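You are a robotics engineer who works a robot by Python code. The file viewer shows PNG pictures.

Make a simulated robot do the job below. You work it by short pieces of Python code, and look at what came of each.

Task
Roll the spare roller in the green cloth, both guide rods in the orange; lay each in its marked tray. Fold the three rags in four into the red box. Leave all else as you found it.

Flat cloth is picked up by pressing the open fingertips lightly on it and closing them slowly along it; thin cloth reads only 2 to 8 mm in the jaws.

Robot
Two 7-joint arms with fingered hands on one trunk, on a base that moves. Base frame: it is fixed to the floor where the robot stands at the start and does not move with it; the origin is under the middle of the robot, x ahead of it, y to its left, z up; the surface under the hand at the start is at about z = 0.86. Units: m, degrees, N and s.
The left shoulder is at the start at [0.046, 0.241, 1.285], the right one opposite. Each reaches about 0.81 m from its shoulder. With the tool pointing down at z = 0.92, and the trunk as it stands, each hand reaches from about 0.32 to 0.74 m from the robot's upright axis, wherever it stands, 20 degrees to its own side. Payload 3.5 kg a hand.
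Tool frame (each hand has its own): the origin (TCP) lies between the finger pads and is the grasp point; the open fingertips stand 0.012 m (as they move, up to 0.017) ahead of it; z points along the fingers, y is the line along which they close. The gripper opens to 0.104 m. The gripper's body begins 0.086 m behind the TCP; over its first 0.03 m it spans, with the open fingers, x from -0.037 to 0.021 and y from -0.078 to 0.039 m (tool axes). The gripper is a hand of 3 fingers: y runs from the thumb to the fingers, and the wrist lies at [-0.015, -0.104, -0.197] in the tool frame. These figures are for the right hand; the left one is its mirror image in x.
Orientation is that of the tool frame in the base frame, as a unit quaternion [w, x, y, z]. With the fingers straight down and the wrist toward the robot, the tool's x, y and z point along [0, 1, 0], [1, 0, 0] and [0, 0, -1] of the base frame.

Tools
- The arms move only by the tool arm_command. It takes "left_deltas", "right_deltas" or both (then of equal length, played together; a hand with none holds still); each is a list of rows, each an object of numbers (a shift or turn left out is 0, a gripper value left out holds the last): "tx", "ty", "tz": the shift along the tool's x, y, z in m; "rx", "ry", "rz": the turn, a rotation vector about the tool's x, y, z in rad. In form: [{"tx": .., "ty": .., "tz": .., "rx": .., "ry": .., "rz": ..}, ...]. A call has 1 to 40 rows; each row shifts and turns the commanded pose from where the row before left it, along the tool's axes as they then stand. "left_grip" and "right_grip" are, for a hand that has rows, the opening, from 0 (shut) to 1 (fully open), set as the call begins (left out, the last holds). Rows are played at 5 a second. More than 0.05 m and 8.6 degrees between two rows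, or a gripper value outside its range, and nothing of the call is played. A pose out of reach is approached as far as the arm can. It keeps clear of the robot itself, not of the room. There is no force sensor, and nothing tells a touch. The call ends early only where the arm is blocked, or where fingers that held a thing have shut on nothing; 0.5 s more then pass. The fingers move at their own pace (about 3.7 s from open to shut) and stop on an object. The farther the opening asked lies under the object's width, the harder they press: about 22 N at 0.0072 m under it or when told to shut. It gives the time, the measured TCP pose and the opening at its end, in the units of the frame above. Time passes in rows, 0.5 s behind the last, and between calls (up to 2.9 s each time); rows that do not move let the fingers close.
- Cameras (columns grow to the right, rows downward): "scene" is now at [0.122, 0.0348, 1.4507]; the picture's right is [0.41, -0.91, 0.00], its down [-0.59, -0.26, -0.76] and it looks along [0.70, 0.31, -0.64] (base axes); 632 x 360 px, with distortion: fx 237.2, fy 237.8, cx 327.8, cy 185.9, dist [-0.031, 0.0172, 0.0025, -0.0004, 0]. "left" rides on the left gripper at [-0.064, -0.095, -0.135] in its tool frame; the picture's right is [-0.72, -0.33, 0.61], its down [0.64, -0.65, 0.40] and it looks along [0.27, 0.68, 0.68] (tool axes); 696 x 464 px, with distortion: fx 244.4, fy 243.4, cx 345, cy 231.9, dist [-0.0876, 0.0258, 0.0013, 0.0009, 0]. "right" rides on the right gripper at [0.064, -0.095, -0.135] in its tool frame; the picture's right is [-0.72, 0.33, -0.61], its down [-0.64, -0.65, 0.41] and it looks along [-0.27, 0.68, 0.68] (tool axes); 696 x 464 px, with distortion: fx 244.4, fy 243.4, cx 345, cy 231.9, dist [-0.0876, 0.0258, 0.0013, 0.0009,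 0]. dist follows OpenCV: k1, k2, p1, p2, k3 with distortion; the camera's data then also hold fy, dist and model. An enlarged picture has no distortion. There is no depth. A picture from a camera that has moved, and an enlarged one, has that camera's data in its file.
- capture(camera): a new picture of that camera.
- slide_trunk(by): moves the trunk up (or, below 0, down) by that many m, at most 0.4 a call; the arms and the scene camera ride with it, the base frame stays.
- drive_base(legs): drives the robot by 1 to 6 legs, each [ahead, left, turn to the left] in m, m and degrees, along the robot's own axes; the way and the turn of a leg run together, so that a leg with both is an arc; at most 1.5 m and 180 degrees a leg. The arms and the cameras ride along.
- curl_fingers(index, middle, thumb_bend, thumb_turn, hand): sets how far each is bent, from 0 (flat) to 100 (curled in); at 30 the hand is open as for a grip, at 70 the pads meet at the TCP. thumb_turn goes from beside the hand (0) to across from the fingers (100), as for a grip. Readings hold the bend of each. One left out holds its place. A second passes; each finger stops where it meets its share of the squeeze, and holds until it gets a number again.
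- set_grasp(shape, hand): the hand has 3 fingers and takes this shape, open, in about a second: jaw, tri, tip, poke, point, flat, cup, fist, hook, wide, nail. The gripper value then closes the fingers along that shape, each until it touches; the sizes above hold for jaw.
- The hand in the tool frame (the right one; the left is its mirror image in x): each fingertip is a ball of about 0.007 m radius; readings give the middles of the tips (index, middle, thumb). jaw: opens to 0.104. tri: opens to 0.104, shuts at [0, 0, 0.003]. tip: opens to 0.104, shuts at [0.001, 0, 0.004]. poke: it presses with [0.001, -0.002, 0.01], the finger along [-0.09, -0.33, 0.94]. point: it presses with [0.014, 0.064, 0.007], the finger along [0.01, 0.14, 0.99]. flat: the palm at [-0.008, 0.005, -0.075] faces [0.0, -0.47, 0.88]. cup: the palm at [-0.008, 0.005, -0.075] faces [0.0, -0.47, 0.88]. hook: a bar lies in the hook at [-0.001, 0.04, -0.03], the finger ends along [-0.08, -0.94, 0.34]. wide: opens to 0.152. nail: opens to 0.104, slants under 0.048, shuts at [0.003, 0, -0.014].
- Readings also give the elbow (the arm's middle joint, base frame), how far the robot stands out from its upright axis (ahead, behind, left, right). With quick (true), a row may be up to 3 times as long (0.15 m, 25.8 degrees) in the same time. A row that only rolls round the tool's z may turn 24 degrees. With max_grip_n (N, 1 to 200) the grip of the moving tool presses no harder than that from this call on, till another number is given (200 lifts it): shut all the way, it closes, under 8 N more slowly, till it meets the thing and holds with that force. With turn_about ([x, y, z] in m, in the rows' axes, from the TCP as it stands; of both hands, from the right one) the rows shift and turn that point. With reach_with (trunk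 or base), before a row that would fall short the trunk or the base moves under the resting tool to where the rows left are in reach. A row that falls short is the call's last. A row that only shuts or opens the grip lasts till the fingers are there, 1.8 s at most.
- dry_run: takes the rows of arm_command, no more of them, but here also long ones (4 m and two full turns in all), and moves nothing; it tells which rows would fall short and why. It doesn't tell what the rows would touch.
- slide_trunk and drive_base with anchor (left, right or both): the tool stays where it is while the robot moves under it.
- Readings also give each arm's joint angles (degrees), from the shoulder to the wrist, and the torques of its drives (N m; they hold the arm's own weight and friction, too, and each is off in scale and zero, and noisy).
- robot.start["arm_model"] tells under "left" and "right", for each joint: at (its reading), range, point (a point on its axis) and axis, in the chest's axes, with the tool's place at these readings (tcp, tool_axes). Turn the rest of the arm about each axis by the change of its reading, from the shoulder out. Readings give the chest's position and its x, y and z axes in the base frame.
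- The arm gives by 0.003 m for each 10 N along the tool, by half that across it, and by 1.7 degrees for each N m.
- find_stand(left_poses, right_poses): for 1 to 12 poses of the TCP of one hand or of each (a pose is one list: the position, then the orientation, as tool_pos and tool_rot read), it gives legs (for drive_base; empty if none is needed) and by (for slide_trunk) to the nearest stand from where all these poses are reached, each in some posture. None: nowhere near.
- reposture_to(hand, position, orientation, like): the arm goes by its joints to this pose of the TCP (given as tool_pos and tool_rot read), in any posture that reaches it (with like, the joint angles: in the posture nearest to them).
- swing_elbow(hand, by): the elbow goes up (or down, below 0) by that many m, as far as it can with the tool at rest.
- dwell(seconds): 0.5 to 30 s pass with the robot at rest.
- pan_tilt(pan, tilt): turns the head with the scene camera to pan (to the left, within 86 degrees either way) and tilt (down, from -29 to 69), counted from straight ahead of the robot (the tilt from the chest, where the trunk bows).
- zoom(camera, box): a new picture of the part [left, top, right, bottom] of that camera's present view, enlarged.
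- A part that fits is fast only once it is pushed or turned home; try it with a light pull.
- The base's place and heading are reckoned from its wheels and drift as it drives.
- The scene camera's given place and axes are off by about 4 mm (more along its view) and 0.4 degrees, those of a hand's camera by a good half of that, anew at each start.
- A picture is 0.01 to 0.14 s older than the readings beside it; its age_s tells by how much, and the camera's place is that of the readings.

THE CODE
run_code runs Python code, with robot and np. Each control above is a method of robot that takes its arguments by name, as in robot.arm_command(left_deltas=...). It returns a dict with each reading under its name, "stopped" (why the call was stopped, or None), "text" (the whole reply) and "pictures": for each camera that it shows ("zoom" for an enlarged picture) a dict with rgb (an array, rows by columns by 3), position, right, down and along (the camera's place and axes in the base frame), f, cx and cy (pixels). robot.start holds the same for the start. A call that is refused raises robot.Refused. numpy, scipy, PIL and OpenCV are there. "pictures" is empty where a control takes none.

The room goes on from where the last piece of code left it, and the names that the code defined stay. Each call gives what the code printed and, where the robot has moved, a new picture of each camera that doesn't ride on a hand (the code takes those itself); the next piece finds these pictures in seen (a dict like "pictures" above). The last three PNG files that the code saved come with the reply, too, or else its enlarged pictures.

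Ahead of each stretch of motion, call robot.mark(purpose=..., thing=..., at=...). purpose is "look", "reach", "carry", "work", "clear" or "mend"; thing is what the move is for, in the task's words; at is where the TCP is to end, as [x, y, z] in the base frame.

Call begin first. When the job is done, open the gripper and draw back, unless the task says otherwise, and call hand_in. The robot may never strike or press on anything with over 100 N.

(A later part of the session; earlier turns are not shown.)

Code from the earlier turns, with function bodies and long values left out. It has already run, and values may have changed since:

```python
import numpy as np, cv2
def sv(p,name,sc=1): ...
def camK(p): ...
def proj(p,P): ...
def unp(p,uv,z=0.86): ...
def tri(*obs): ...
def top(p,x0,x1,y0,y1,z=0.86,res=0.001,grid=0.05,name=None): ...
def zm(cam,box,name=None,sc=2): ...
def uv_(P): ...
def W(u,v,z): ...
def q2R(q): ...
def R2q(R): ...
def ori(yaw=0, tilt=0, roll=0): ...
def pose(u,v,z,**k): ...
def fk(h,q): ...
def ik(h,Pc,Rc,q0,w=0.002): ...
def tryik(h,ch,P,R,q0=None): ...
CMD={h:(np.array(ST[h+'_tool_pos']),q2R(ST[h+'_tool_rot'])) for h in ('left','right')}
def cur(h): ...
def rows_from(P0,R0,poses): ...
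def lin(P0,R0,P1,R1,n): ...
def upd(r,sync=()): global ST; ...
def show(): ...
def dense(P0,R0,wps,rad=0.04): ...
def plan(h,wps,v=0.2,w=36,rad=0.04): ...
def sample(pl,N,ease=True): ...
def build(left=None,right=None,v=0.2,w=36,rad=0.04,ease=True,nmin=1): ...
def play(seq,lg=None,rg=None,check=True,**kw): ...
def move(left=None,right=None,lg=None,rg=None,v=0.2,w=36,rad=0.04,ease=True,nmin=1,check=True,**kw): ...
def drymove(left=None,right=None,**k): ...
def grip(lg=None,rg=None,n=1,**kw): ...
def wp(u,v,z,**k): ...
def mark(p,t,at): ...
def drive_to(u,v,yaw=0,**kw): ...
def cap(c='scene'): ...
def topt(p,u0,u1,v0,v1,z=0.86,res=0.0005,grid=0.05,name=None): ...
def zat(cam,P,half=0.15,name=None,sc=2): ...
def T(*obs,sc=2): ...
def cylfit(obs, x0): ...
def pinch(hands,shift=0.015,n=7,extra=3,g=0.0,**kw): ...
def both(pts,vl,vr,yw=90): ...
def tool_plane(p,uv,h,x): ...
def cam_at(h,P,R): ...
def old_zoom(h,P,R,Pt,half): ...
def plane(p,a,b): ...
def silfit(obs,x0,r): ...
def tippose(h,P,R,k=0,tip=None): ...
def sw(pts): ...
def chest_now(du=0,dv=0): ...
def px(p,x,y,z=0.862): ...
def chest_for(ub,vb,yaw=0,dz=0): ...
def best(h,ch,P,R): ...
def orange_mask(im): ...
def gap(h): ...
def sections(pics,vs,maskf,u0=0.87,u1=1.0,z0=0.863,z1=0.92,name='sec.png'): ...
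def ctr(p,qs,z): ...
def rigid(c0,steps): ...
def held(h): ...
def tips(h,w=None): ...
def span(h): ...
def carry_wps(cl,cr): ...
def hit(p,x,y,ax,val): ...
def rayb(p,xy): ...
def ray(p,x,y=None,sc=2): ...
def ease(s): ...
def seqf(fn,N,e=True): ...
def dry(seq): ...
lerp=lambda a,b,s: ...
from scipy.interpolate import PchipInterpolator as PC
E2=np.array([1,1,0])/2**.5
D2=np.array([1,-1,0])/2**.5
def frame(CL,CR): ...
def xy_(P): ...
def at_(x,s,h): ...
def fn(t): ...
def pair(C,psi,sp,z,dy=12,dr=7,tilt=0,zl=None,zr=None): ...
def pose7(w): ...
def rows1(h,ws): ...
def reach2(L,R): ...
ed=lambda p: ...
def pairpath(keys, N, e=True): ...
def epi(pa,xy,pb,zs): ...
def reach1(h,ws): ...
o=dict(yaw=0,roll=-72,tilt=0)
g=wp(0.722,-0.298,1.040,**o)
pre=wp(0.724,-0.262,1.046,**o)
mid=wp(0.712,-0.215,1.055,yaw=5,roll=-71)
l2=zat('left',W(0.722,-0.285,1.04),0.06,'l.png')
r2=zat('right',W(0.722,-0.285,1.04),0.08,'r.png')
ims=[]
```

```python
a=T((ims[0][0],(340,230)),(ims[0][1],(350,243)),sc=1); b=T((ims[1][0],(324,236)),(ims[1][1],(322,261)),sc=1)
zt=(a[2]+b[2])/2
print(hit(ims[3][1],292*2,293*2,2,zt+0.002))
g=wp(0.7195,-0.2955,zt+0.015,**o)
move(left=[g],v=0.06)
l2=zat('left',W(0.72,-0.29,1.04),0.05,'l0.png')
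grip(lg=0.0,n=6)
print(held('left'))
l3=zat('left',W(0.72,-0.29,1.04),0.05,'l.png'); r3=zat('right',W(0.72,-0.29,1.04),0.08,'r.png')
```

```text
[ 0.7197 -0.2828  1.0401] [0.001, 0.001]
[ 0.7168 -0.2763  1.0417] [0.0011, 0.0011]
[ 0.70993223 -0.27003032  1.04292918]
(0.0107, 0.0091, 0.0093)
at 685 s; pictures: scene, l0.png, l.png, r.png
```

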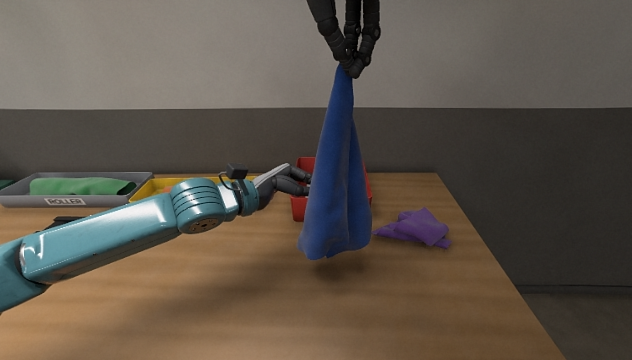

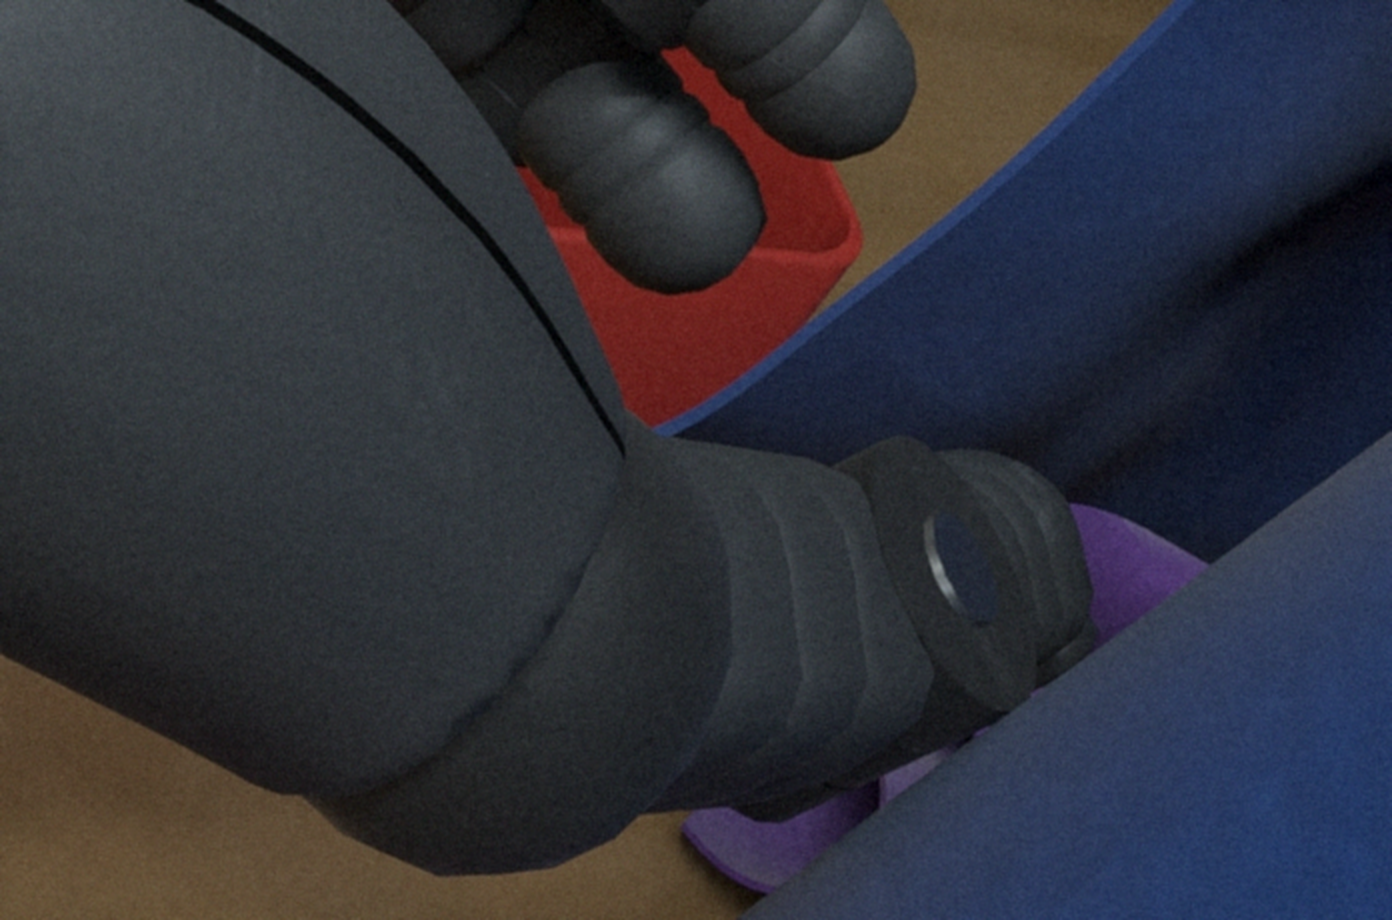

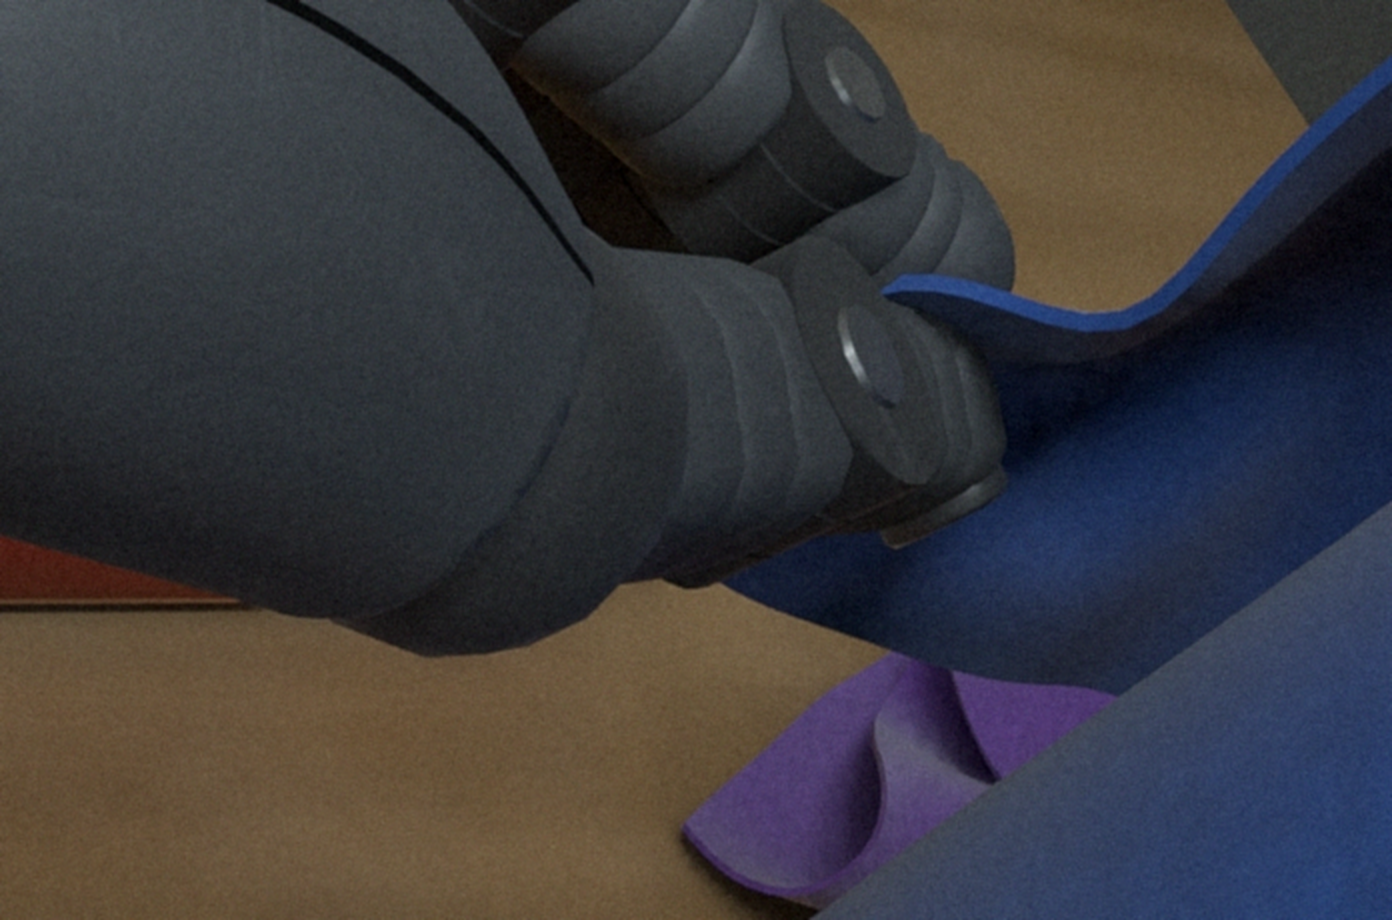

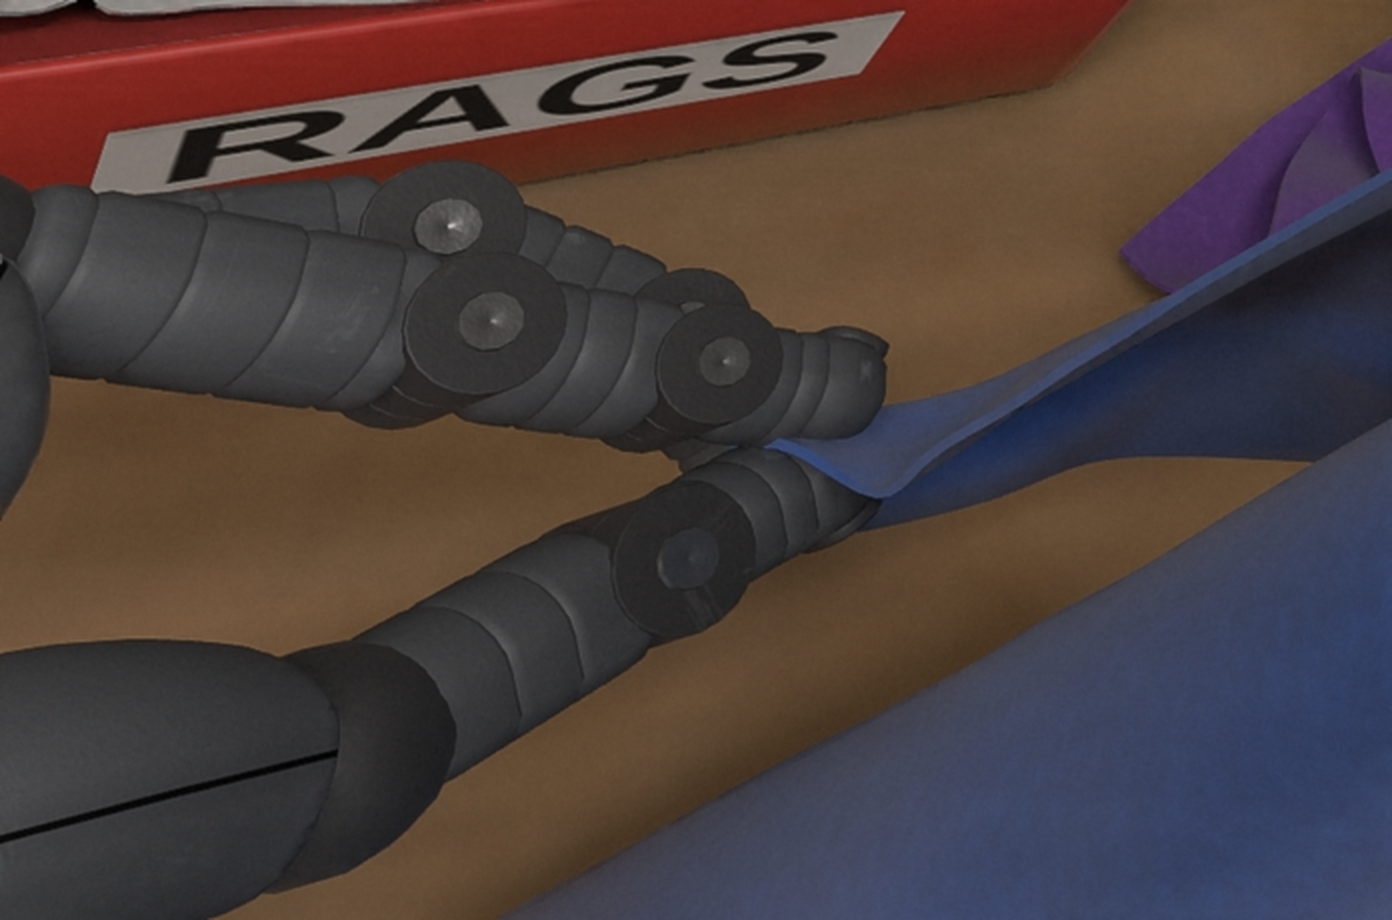

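```python
R0=uv_(CMD['right'][0]); L0=uv_(CMD['left'][0]); R1=np.array([0.505,-0.148,1.18])
dv=L0-R0; r0=np.linalg.norm(dv); al0=np.degrees(np.arccos(-dv[2]/r0)); az0=np.degrees(np.arctan2(dv[1],dv[0])); print(r0,al0,az0)
def mk(yr):
    def fn(s):
        Rr=lerp(R0,R1,s); Rr[2]=R0[2]+(R1[2]-R0[2])*s**2
        al=np.radians(al0+(90-al0)*s); az=np.radians(az0+(45-az0)*s); r=r0-0.007*s
        Ll=Rr+r*np.array([np.sin(al)*np.cos(az),np.sin(al)*np.sin(az),-np.cos(al)])
        return {'left':wp(*Ll,yaw=-45*s,roll=-72+67*s,tilt=5*s),'right':wp(*Rr,yaw=-50+(yr+50)*s,roll=0,tilt=12-10*s)}
    return seqf(fn,18)
for yr in (-25,-15,-5,5):
    print(yr,dry(mk(yr)).split('\n')[0][:200])
```

```text
0.24399448764265144 16.37279944538972 30.10652704115842
-25 right hand would fall short: row 18 (row 18: joint 2 at its end (1 is at the shoulder); short by 0.01 m and 1.0 degrees; no clear posture reaches the last pose from here; it does with the base 0.0 m a
-15 every row is in reach
-5 every row is in reach
5 every row is in reach
at 688 s; pictures: scene
```

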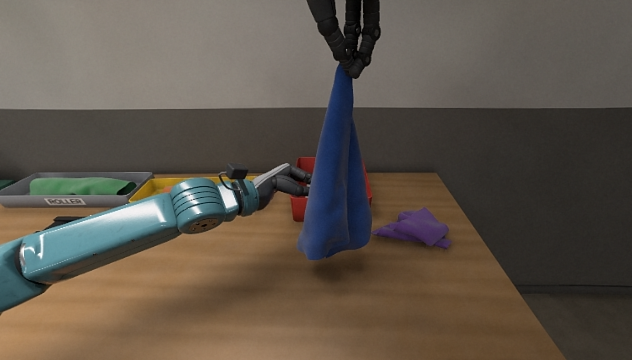

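```python
sq=mk(-10)
mark('work','blue rag',sq['left'][-1])
try: play(sq)
except RuntimeError as e: print(e)
upd(robot.pan_tilt(pan=12,tilt=55))
show(); print(held('left'),held('right'))
ps=cap('scene'); pl=cap('left'); pr=cap('right')
sv(ps,'s.png',2); sv(pl,'l.png',2); sv(pr,'r.png',2)
```

```text
left uvz [0.6726 0.0191 1.1801] cmd-meas [ 0.      0.0005 -0.0001] dang 0.1 open 0.0 jaw q [118, 66, -76, 88, 115, -82, -15] elb [0.38 0.2  1.22]
right uvz [ 0.5044 -0.1477  1.1801] cmd-meas [ 0.0006 -0.0003 -0.0001] dang 0.4 open 0.0 jaw q [151, -18, -87, 82, 104, -97, 109] elb [ 0.42 -0.42  1.38]
base [ 0.1729 -0.3012] -8.3 chest z 1.1694 t 693.6
(0.0095, 0.0077, 0.0096) (0.0084, 0.0027, -0.0022)
at 694 s; pictures: scene, s.png, l.png, r.png
```

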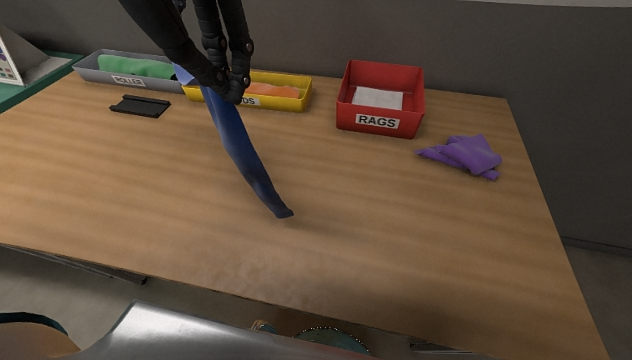

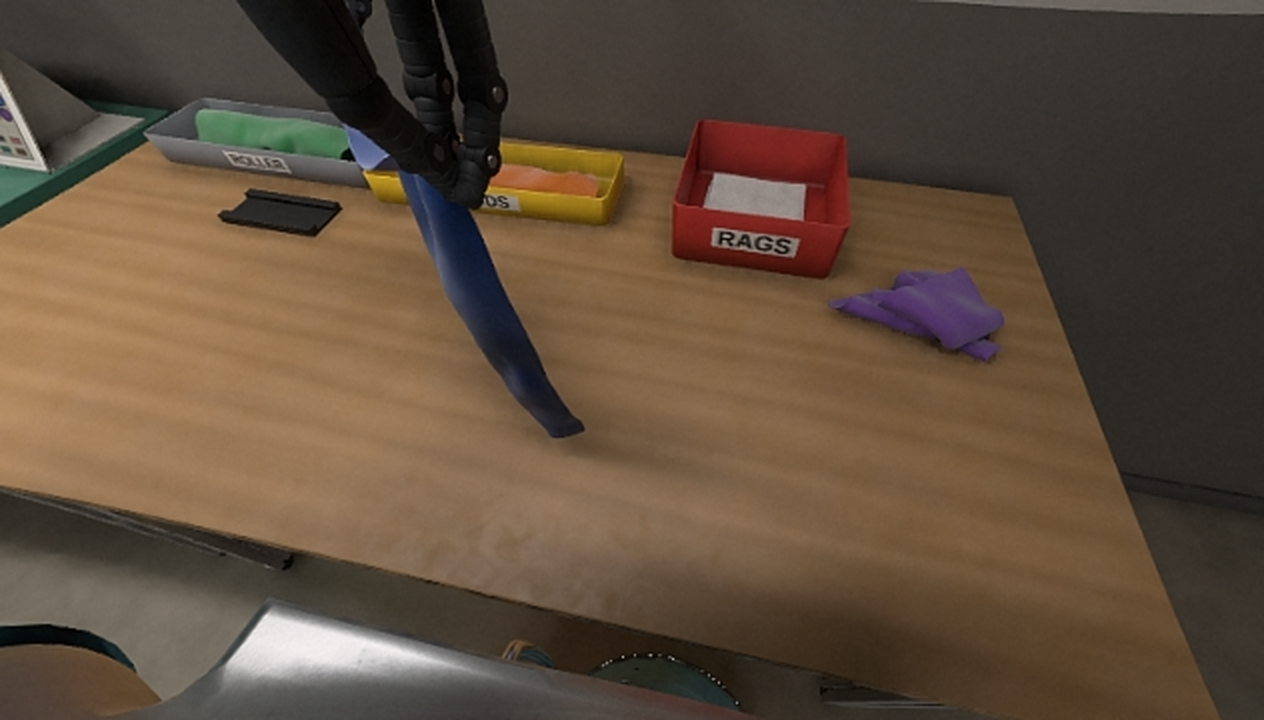

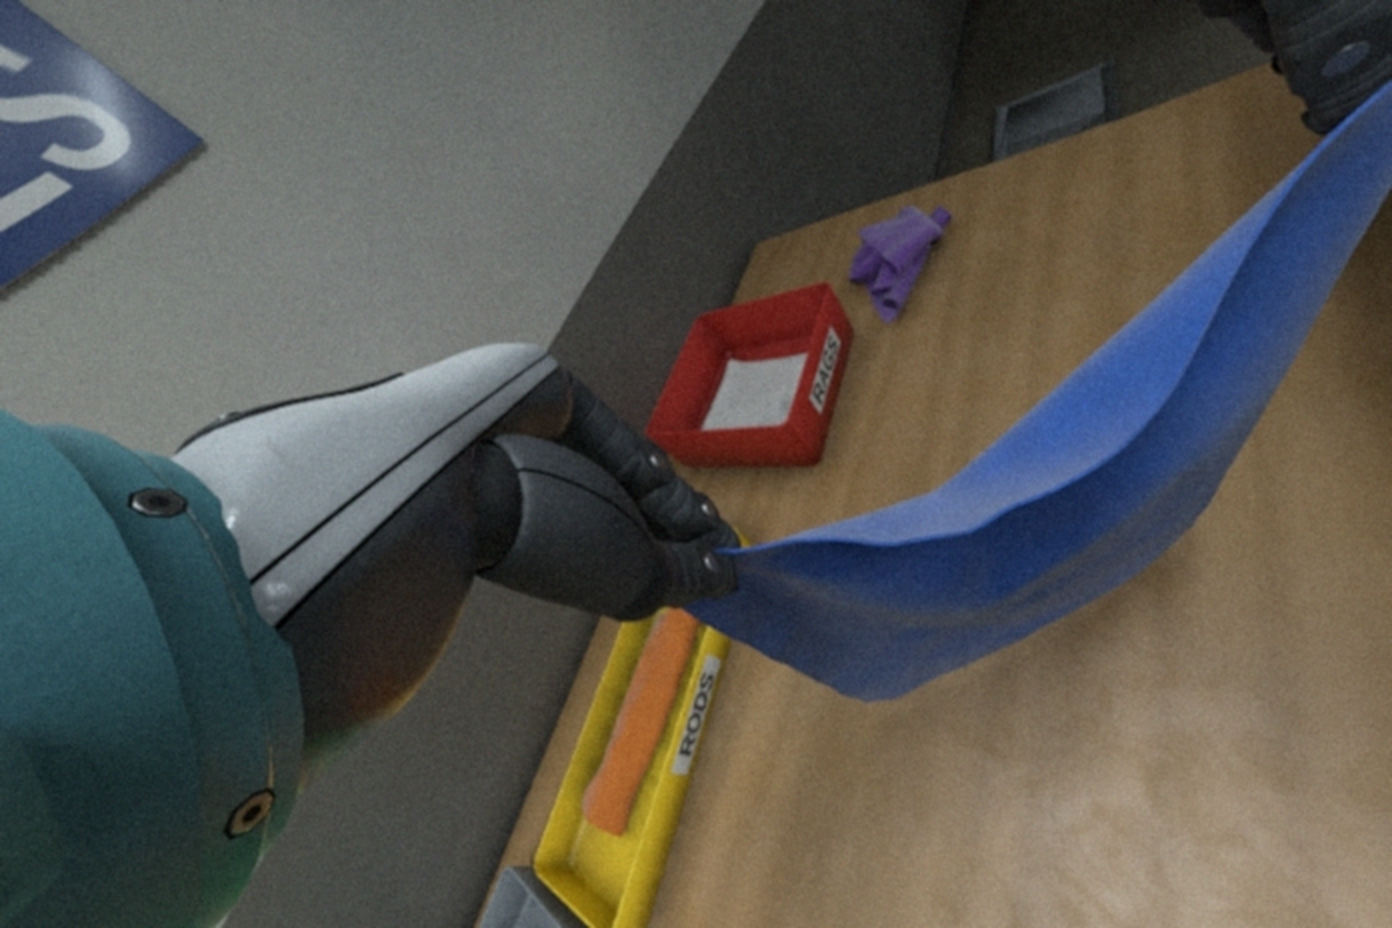

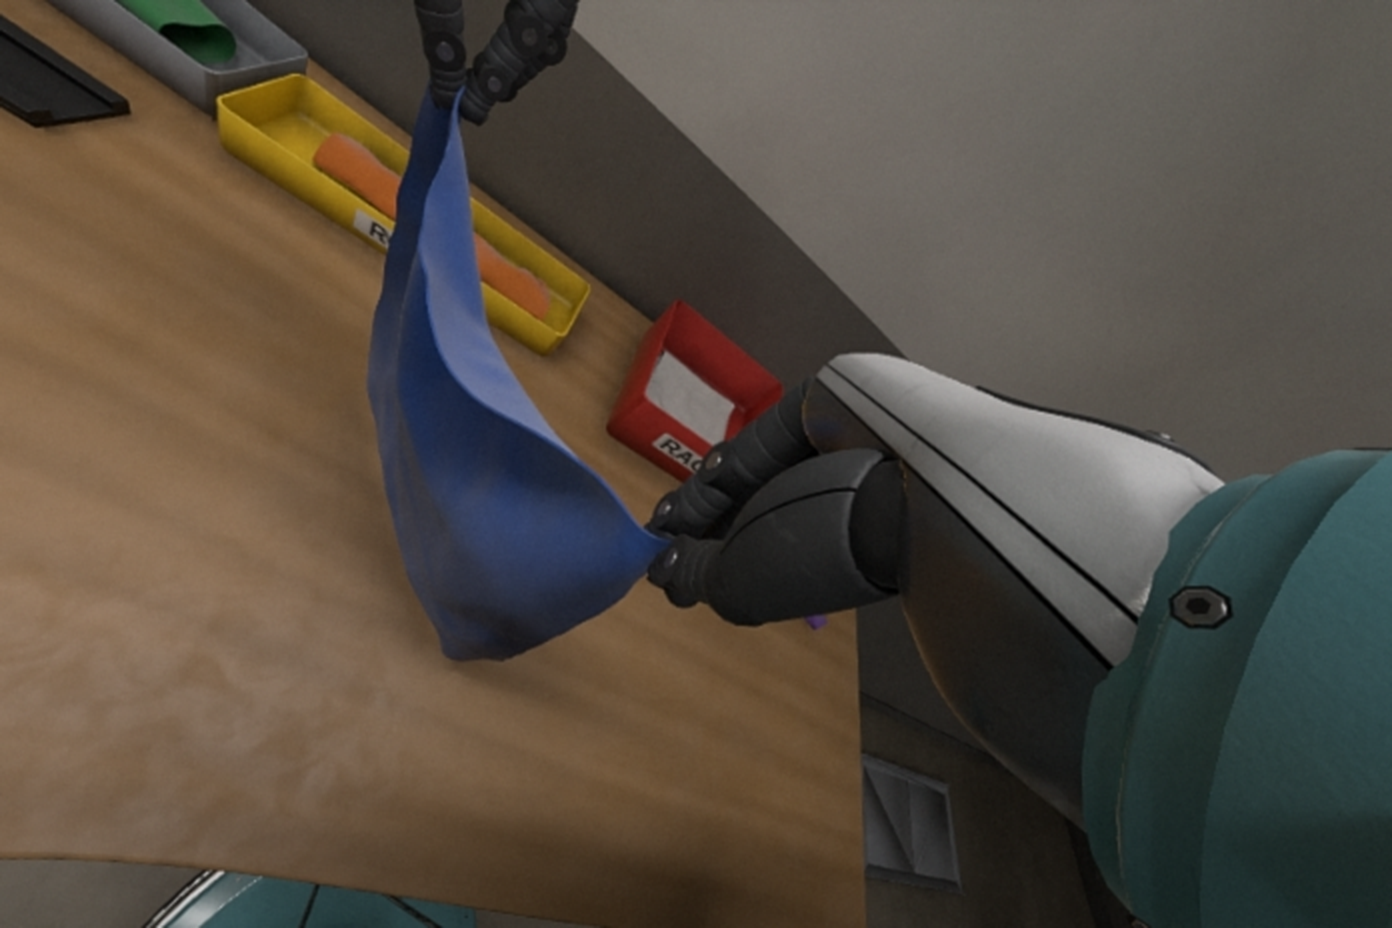

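```python
ps=cap('scene'); pl=cap('left'); pr=cap('right')
a=zat('scene',W(0.51,-0.16,0.92),0.1,'s.png'); b=zat('right',W(0.55,-0.10,0.92),0.22,'r.png'); c=zat('left',W(0.6,-0.06,0.92),0.22,'l.png')
```

```text
at 695 s; pictures: s.png, r.png, l.png
```

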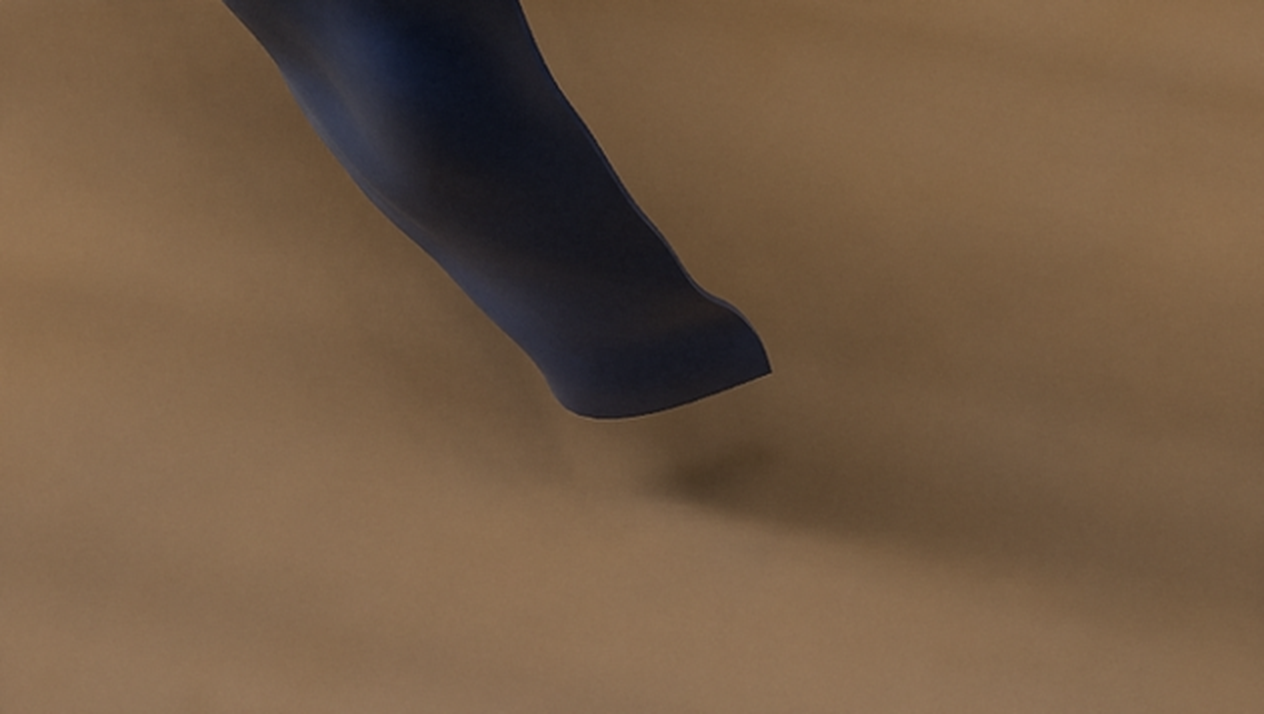

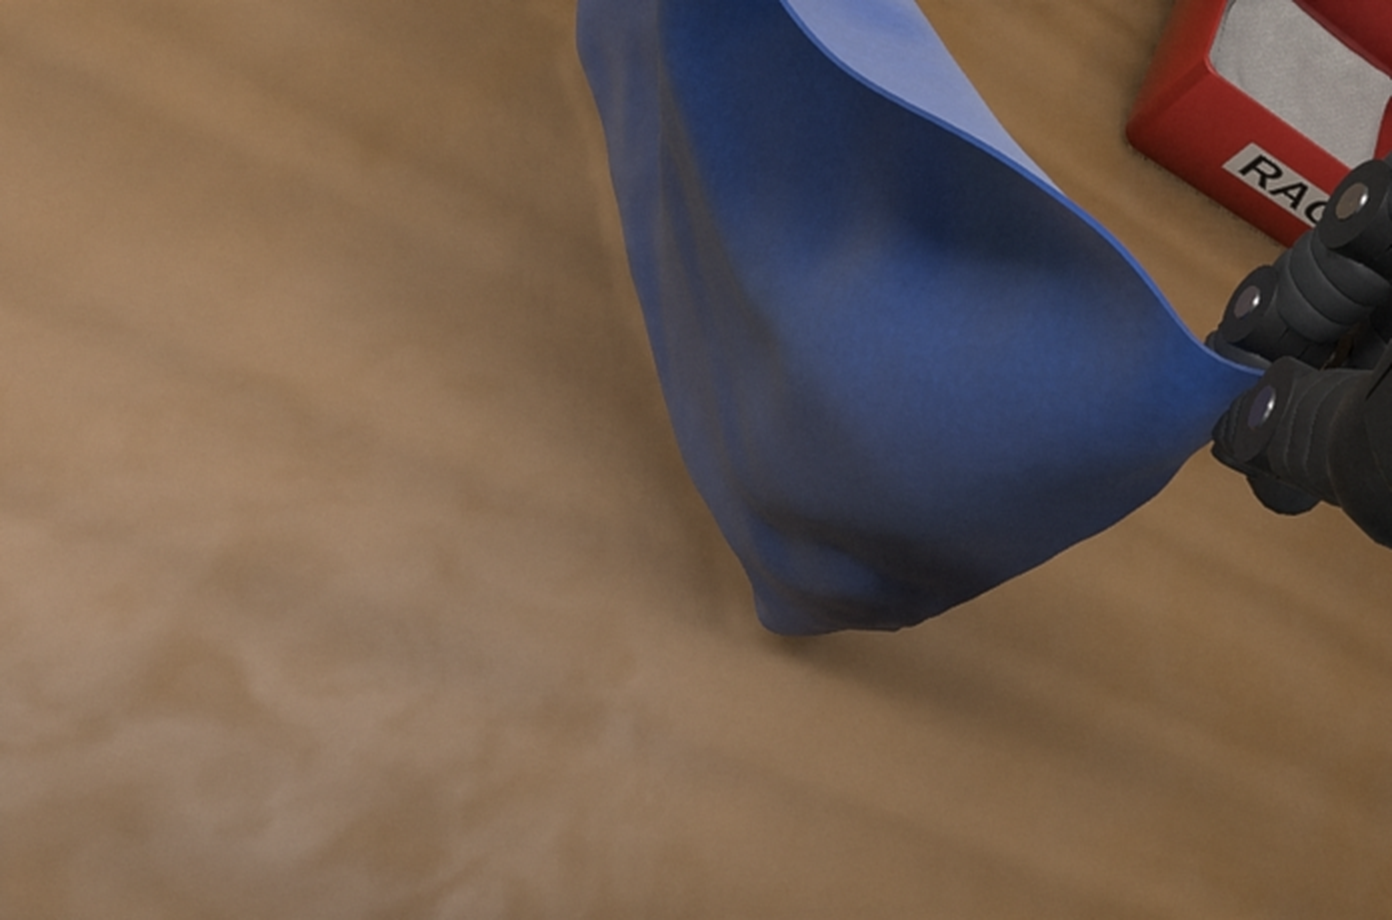

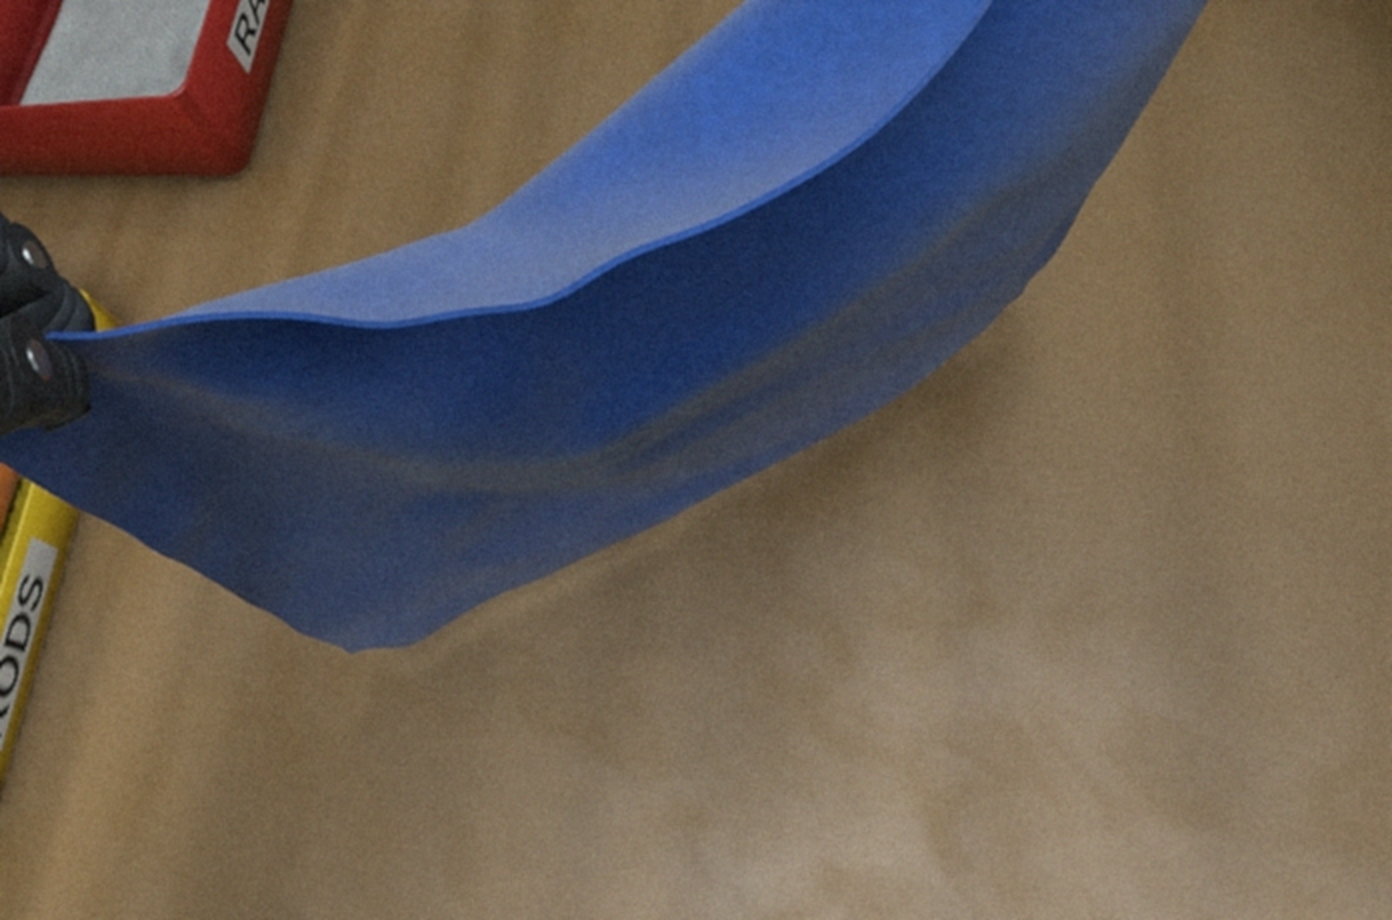

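```python
T((a,(610,419)),(b,(790,636)))
Lc=uv_(CMD['left'][0]); Rc=uv_(CMD['right'][0]); print(Lc,Rc)
tt=[0,.17,.38,.6,.8,1]
sL=PC(tt,[0,.018,.09,.16,.212,.235]); hL=PC(tt,[.32,.277,.228,.18,.145,.112])
yR=PC(tt,[-10,-10,-8,-5,0,8])
def fn(t):
    k=min(1,t*4)
    Ll=Lc+D2*sL(t)+E2*0.008*k; Ll[2]=0.86+hL(t)-0.004*k
    Rr=Rc+D2*sL(t); Rr[2]=0.86+hL(t)
    return {'left':wp(*Ll,yaw=-45,roll=-5,tilt=5-5*t),'right':wp(*Rr,yaw=float(yR(t)),roll=0,tilt=2-2*t)}
sq=seqf(fn,18)
t=dry(sq); print(t)
if 'short' not in t:
    mark('work','blue rag',sq['left'][-1])
    try: play(sq)
    except RuntimeError as e: print(e)
    show(); print(held('left'),held('right'))
    z1=zat('scene',W(0.66,-0.13,0.87),0.3,'s.png')
    topt(z1,0.46,0.86,-0.36,0.12,z=0.863,name='t.png')
    pr=cap('right'); sv(pr,'r.png',2)
```

```text
[ 0.5095 -0.1506  0.8971] [0.001, 0.001]
[0.6726 0.0196 1.18  ] [ 0.505 -0.148  1.18 ]
every row is in reach
left fingertips at the last pose, as now bent (base frame): [[0.808, -0.276, 0.965], [0.82, -0.269, 0.964], [0.809, -0.265, 0.964]]
right fingertips at the last pose, as now bent (base frame): [[0.617, -0.407, 0.968], [0.612, -0.425, 0.969], [0.614, -0.415, 0.971]]
left uvz [ 0.8454 -0.1409  0.9687] cmd-meas [-0.001   0.     -0.0007] dang 0.2 open 0.0 jaw q [97, 26, -85, 50, 105, -59, -25] elb [0.53 0.04 1.16]
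right uvz [ 0.6707 -0.3144  0.972 ] cmd-meas [0.0005 0.0002 0.    ] dang 0.2 open 0.0 jaw q [113, 19, -105, 110, 61, -73, 91] elb [ 0.54 -0.61  1.23]
base [ 0.1729 -0.3012] -8.3 chest z 1.1703 t 699.4
(0.0095, 0.0077, 0.0096) (0.0084, 0.0027, -0.0022)
at 701 s; pictures: scene, s.png, t.png, r.png
```

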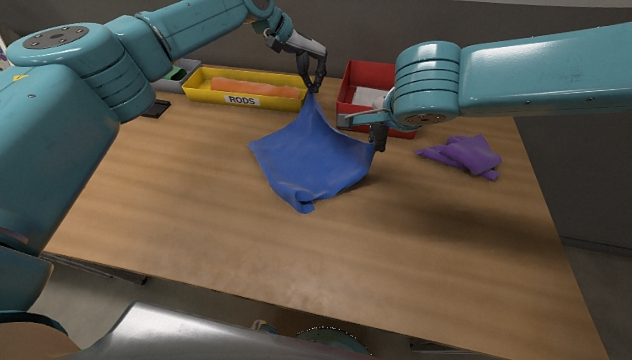

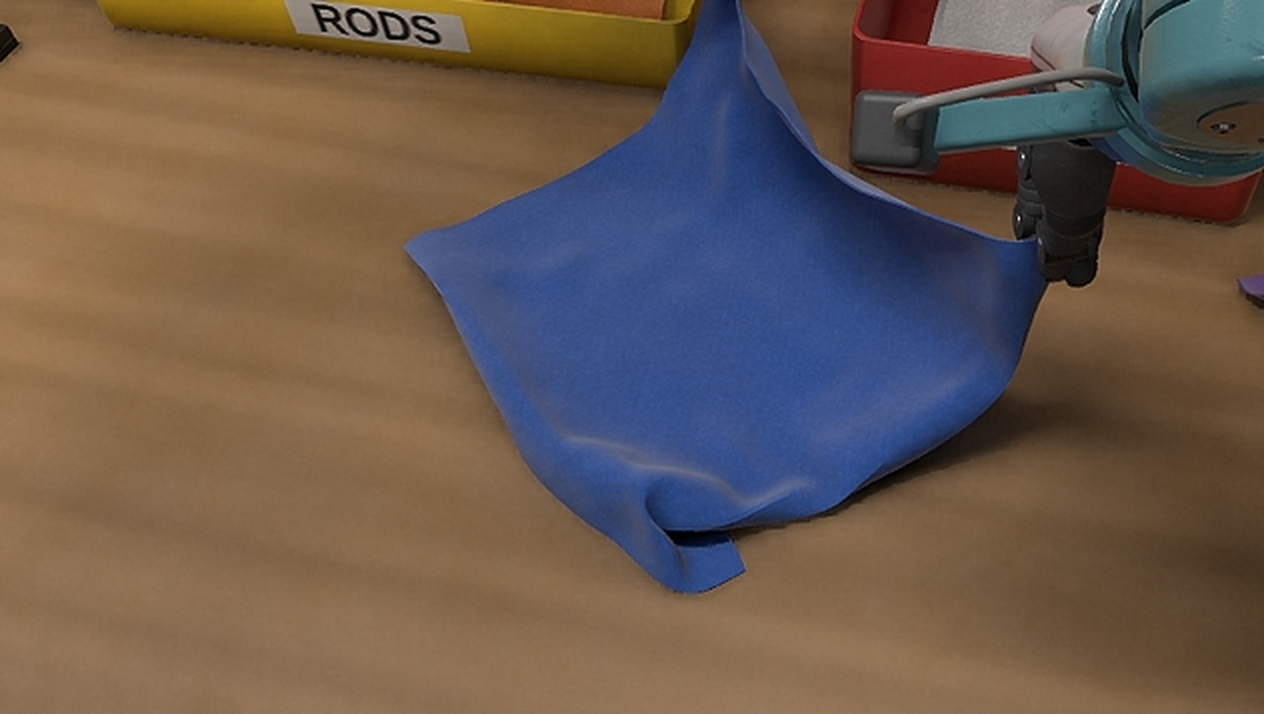

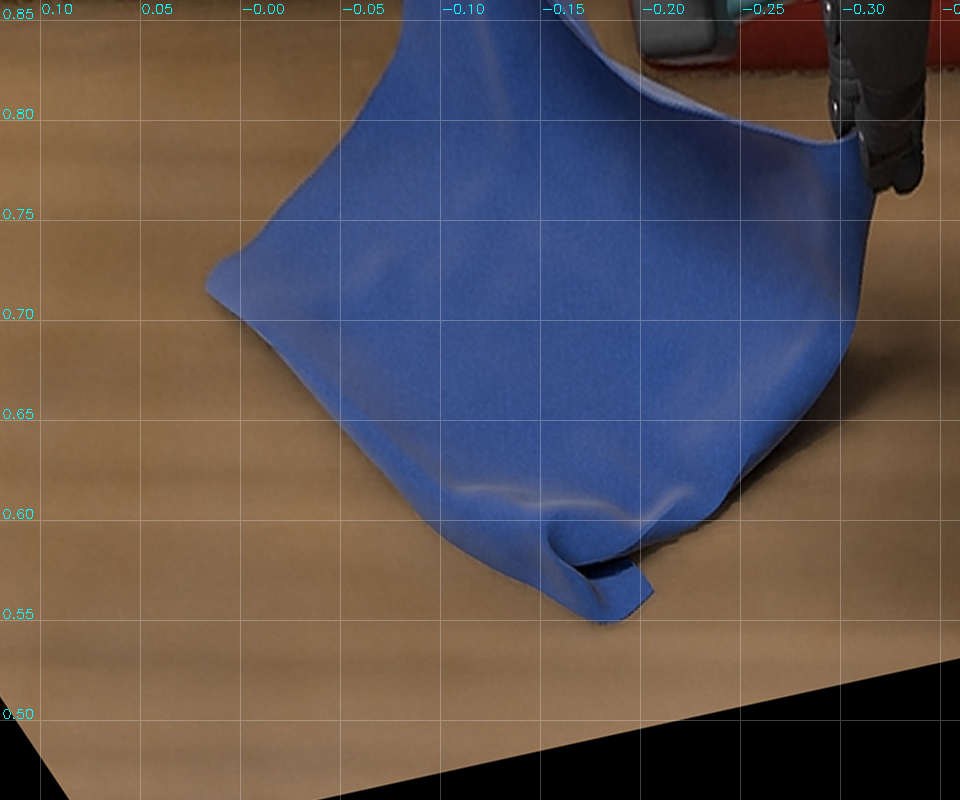

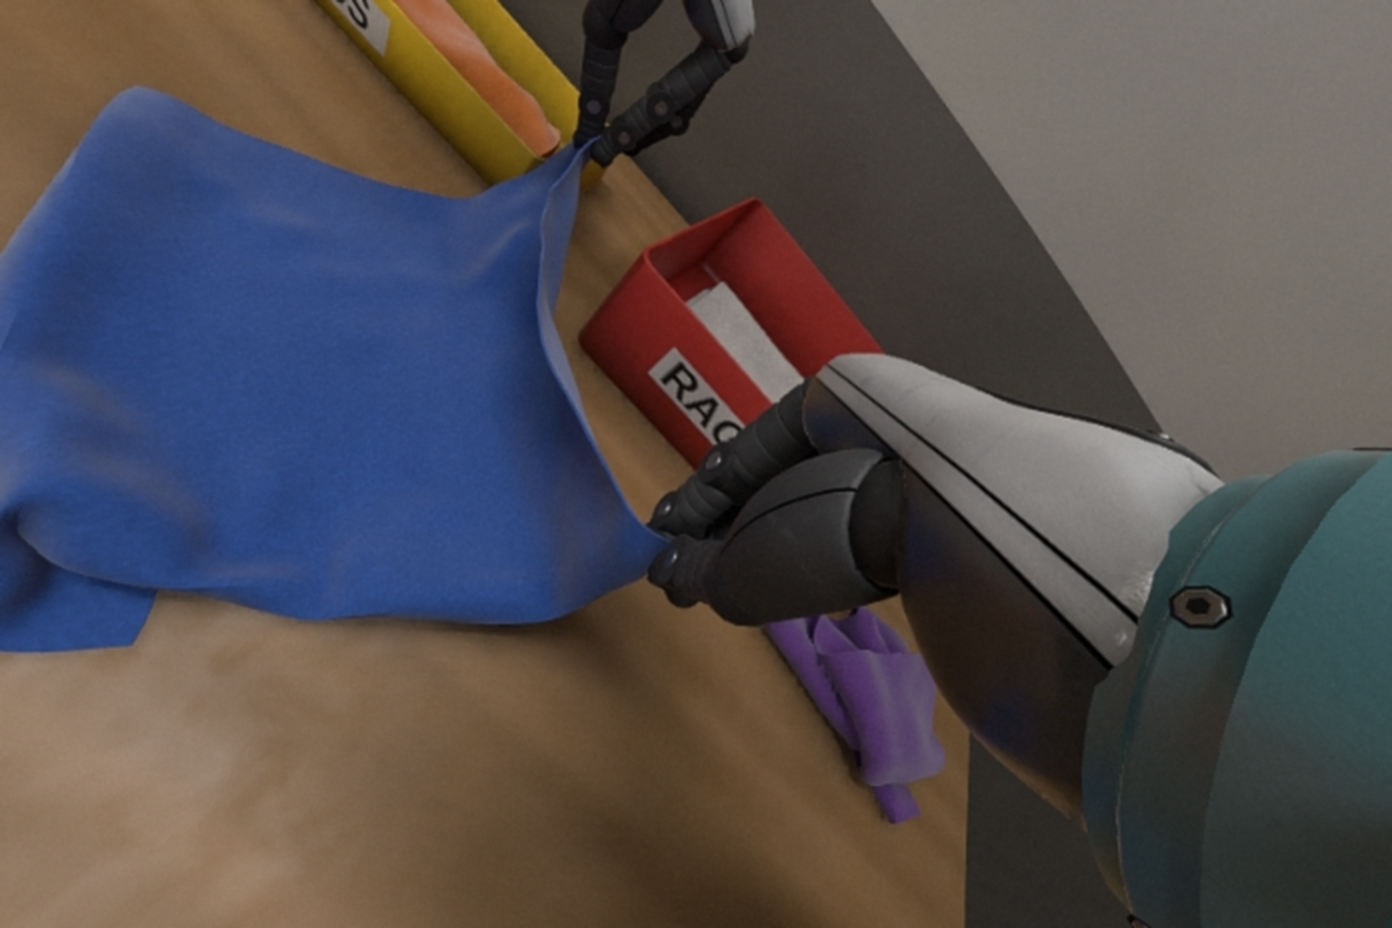

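```python
Lc=uv_(CMD['left'][0]); Rc=uv_(CMD['right'][0])
def fn(t):
    Ll=Lc+D2*0.008*t+np.array([0,0,0.068*t]); Rr=Rc+D2*0.016*t+np.array([0,0,0.072*t])
    return {'left':wp(*Ll,yaw=-45,roll=-5,tilt=0),'right':wp(*Rr,yaw=8,roll=0,tilt=0)}
sq=seqf(fn,7)
mark('mend','blue rag',sq['right'][-1])
try: play(sq)
except RuntimeError as e: print(e)
z1=zat('scene',W(0.66,-0.13,0.87),0.3,'s.png')
topt(z1,0.46,0.86,-0.36,0.12,z=0.863,name='t.png')
pr=cap('right'); sv(pr,'r.png',2)
```

```text
at 704 s; pictures: scene, s.png, t.png, r.png
```

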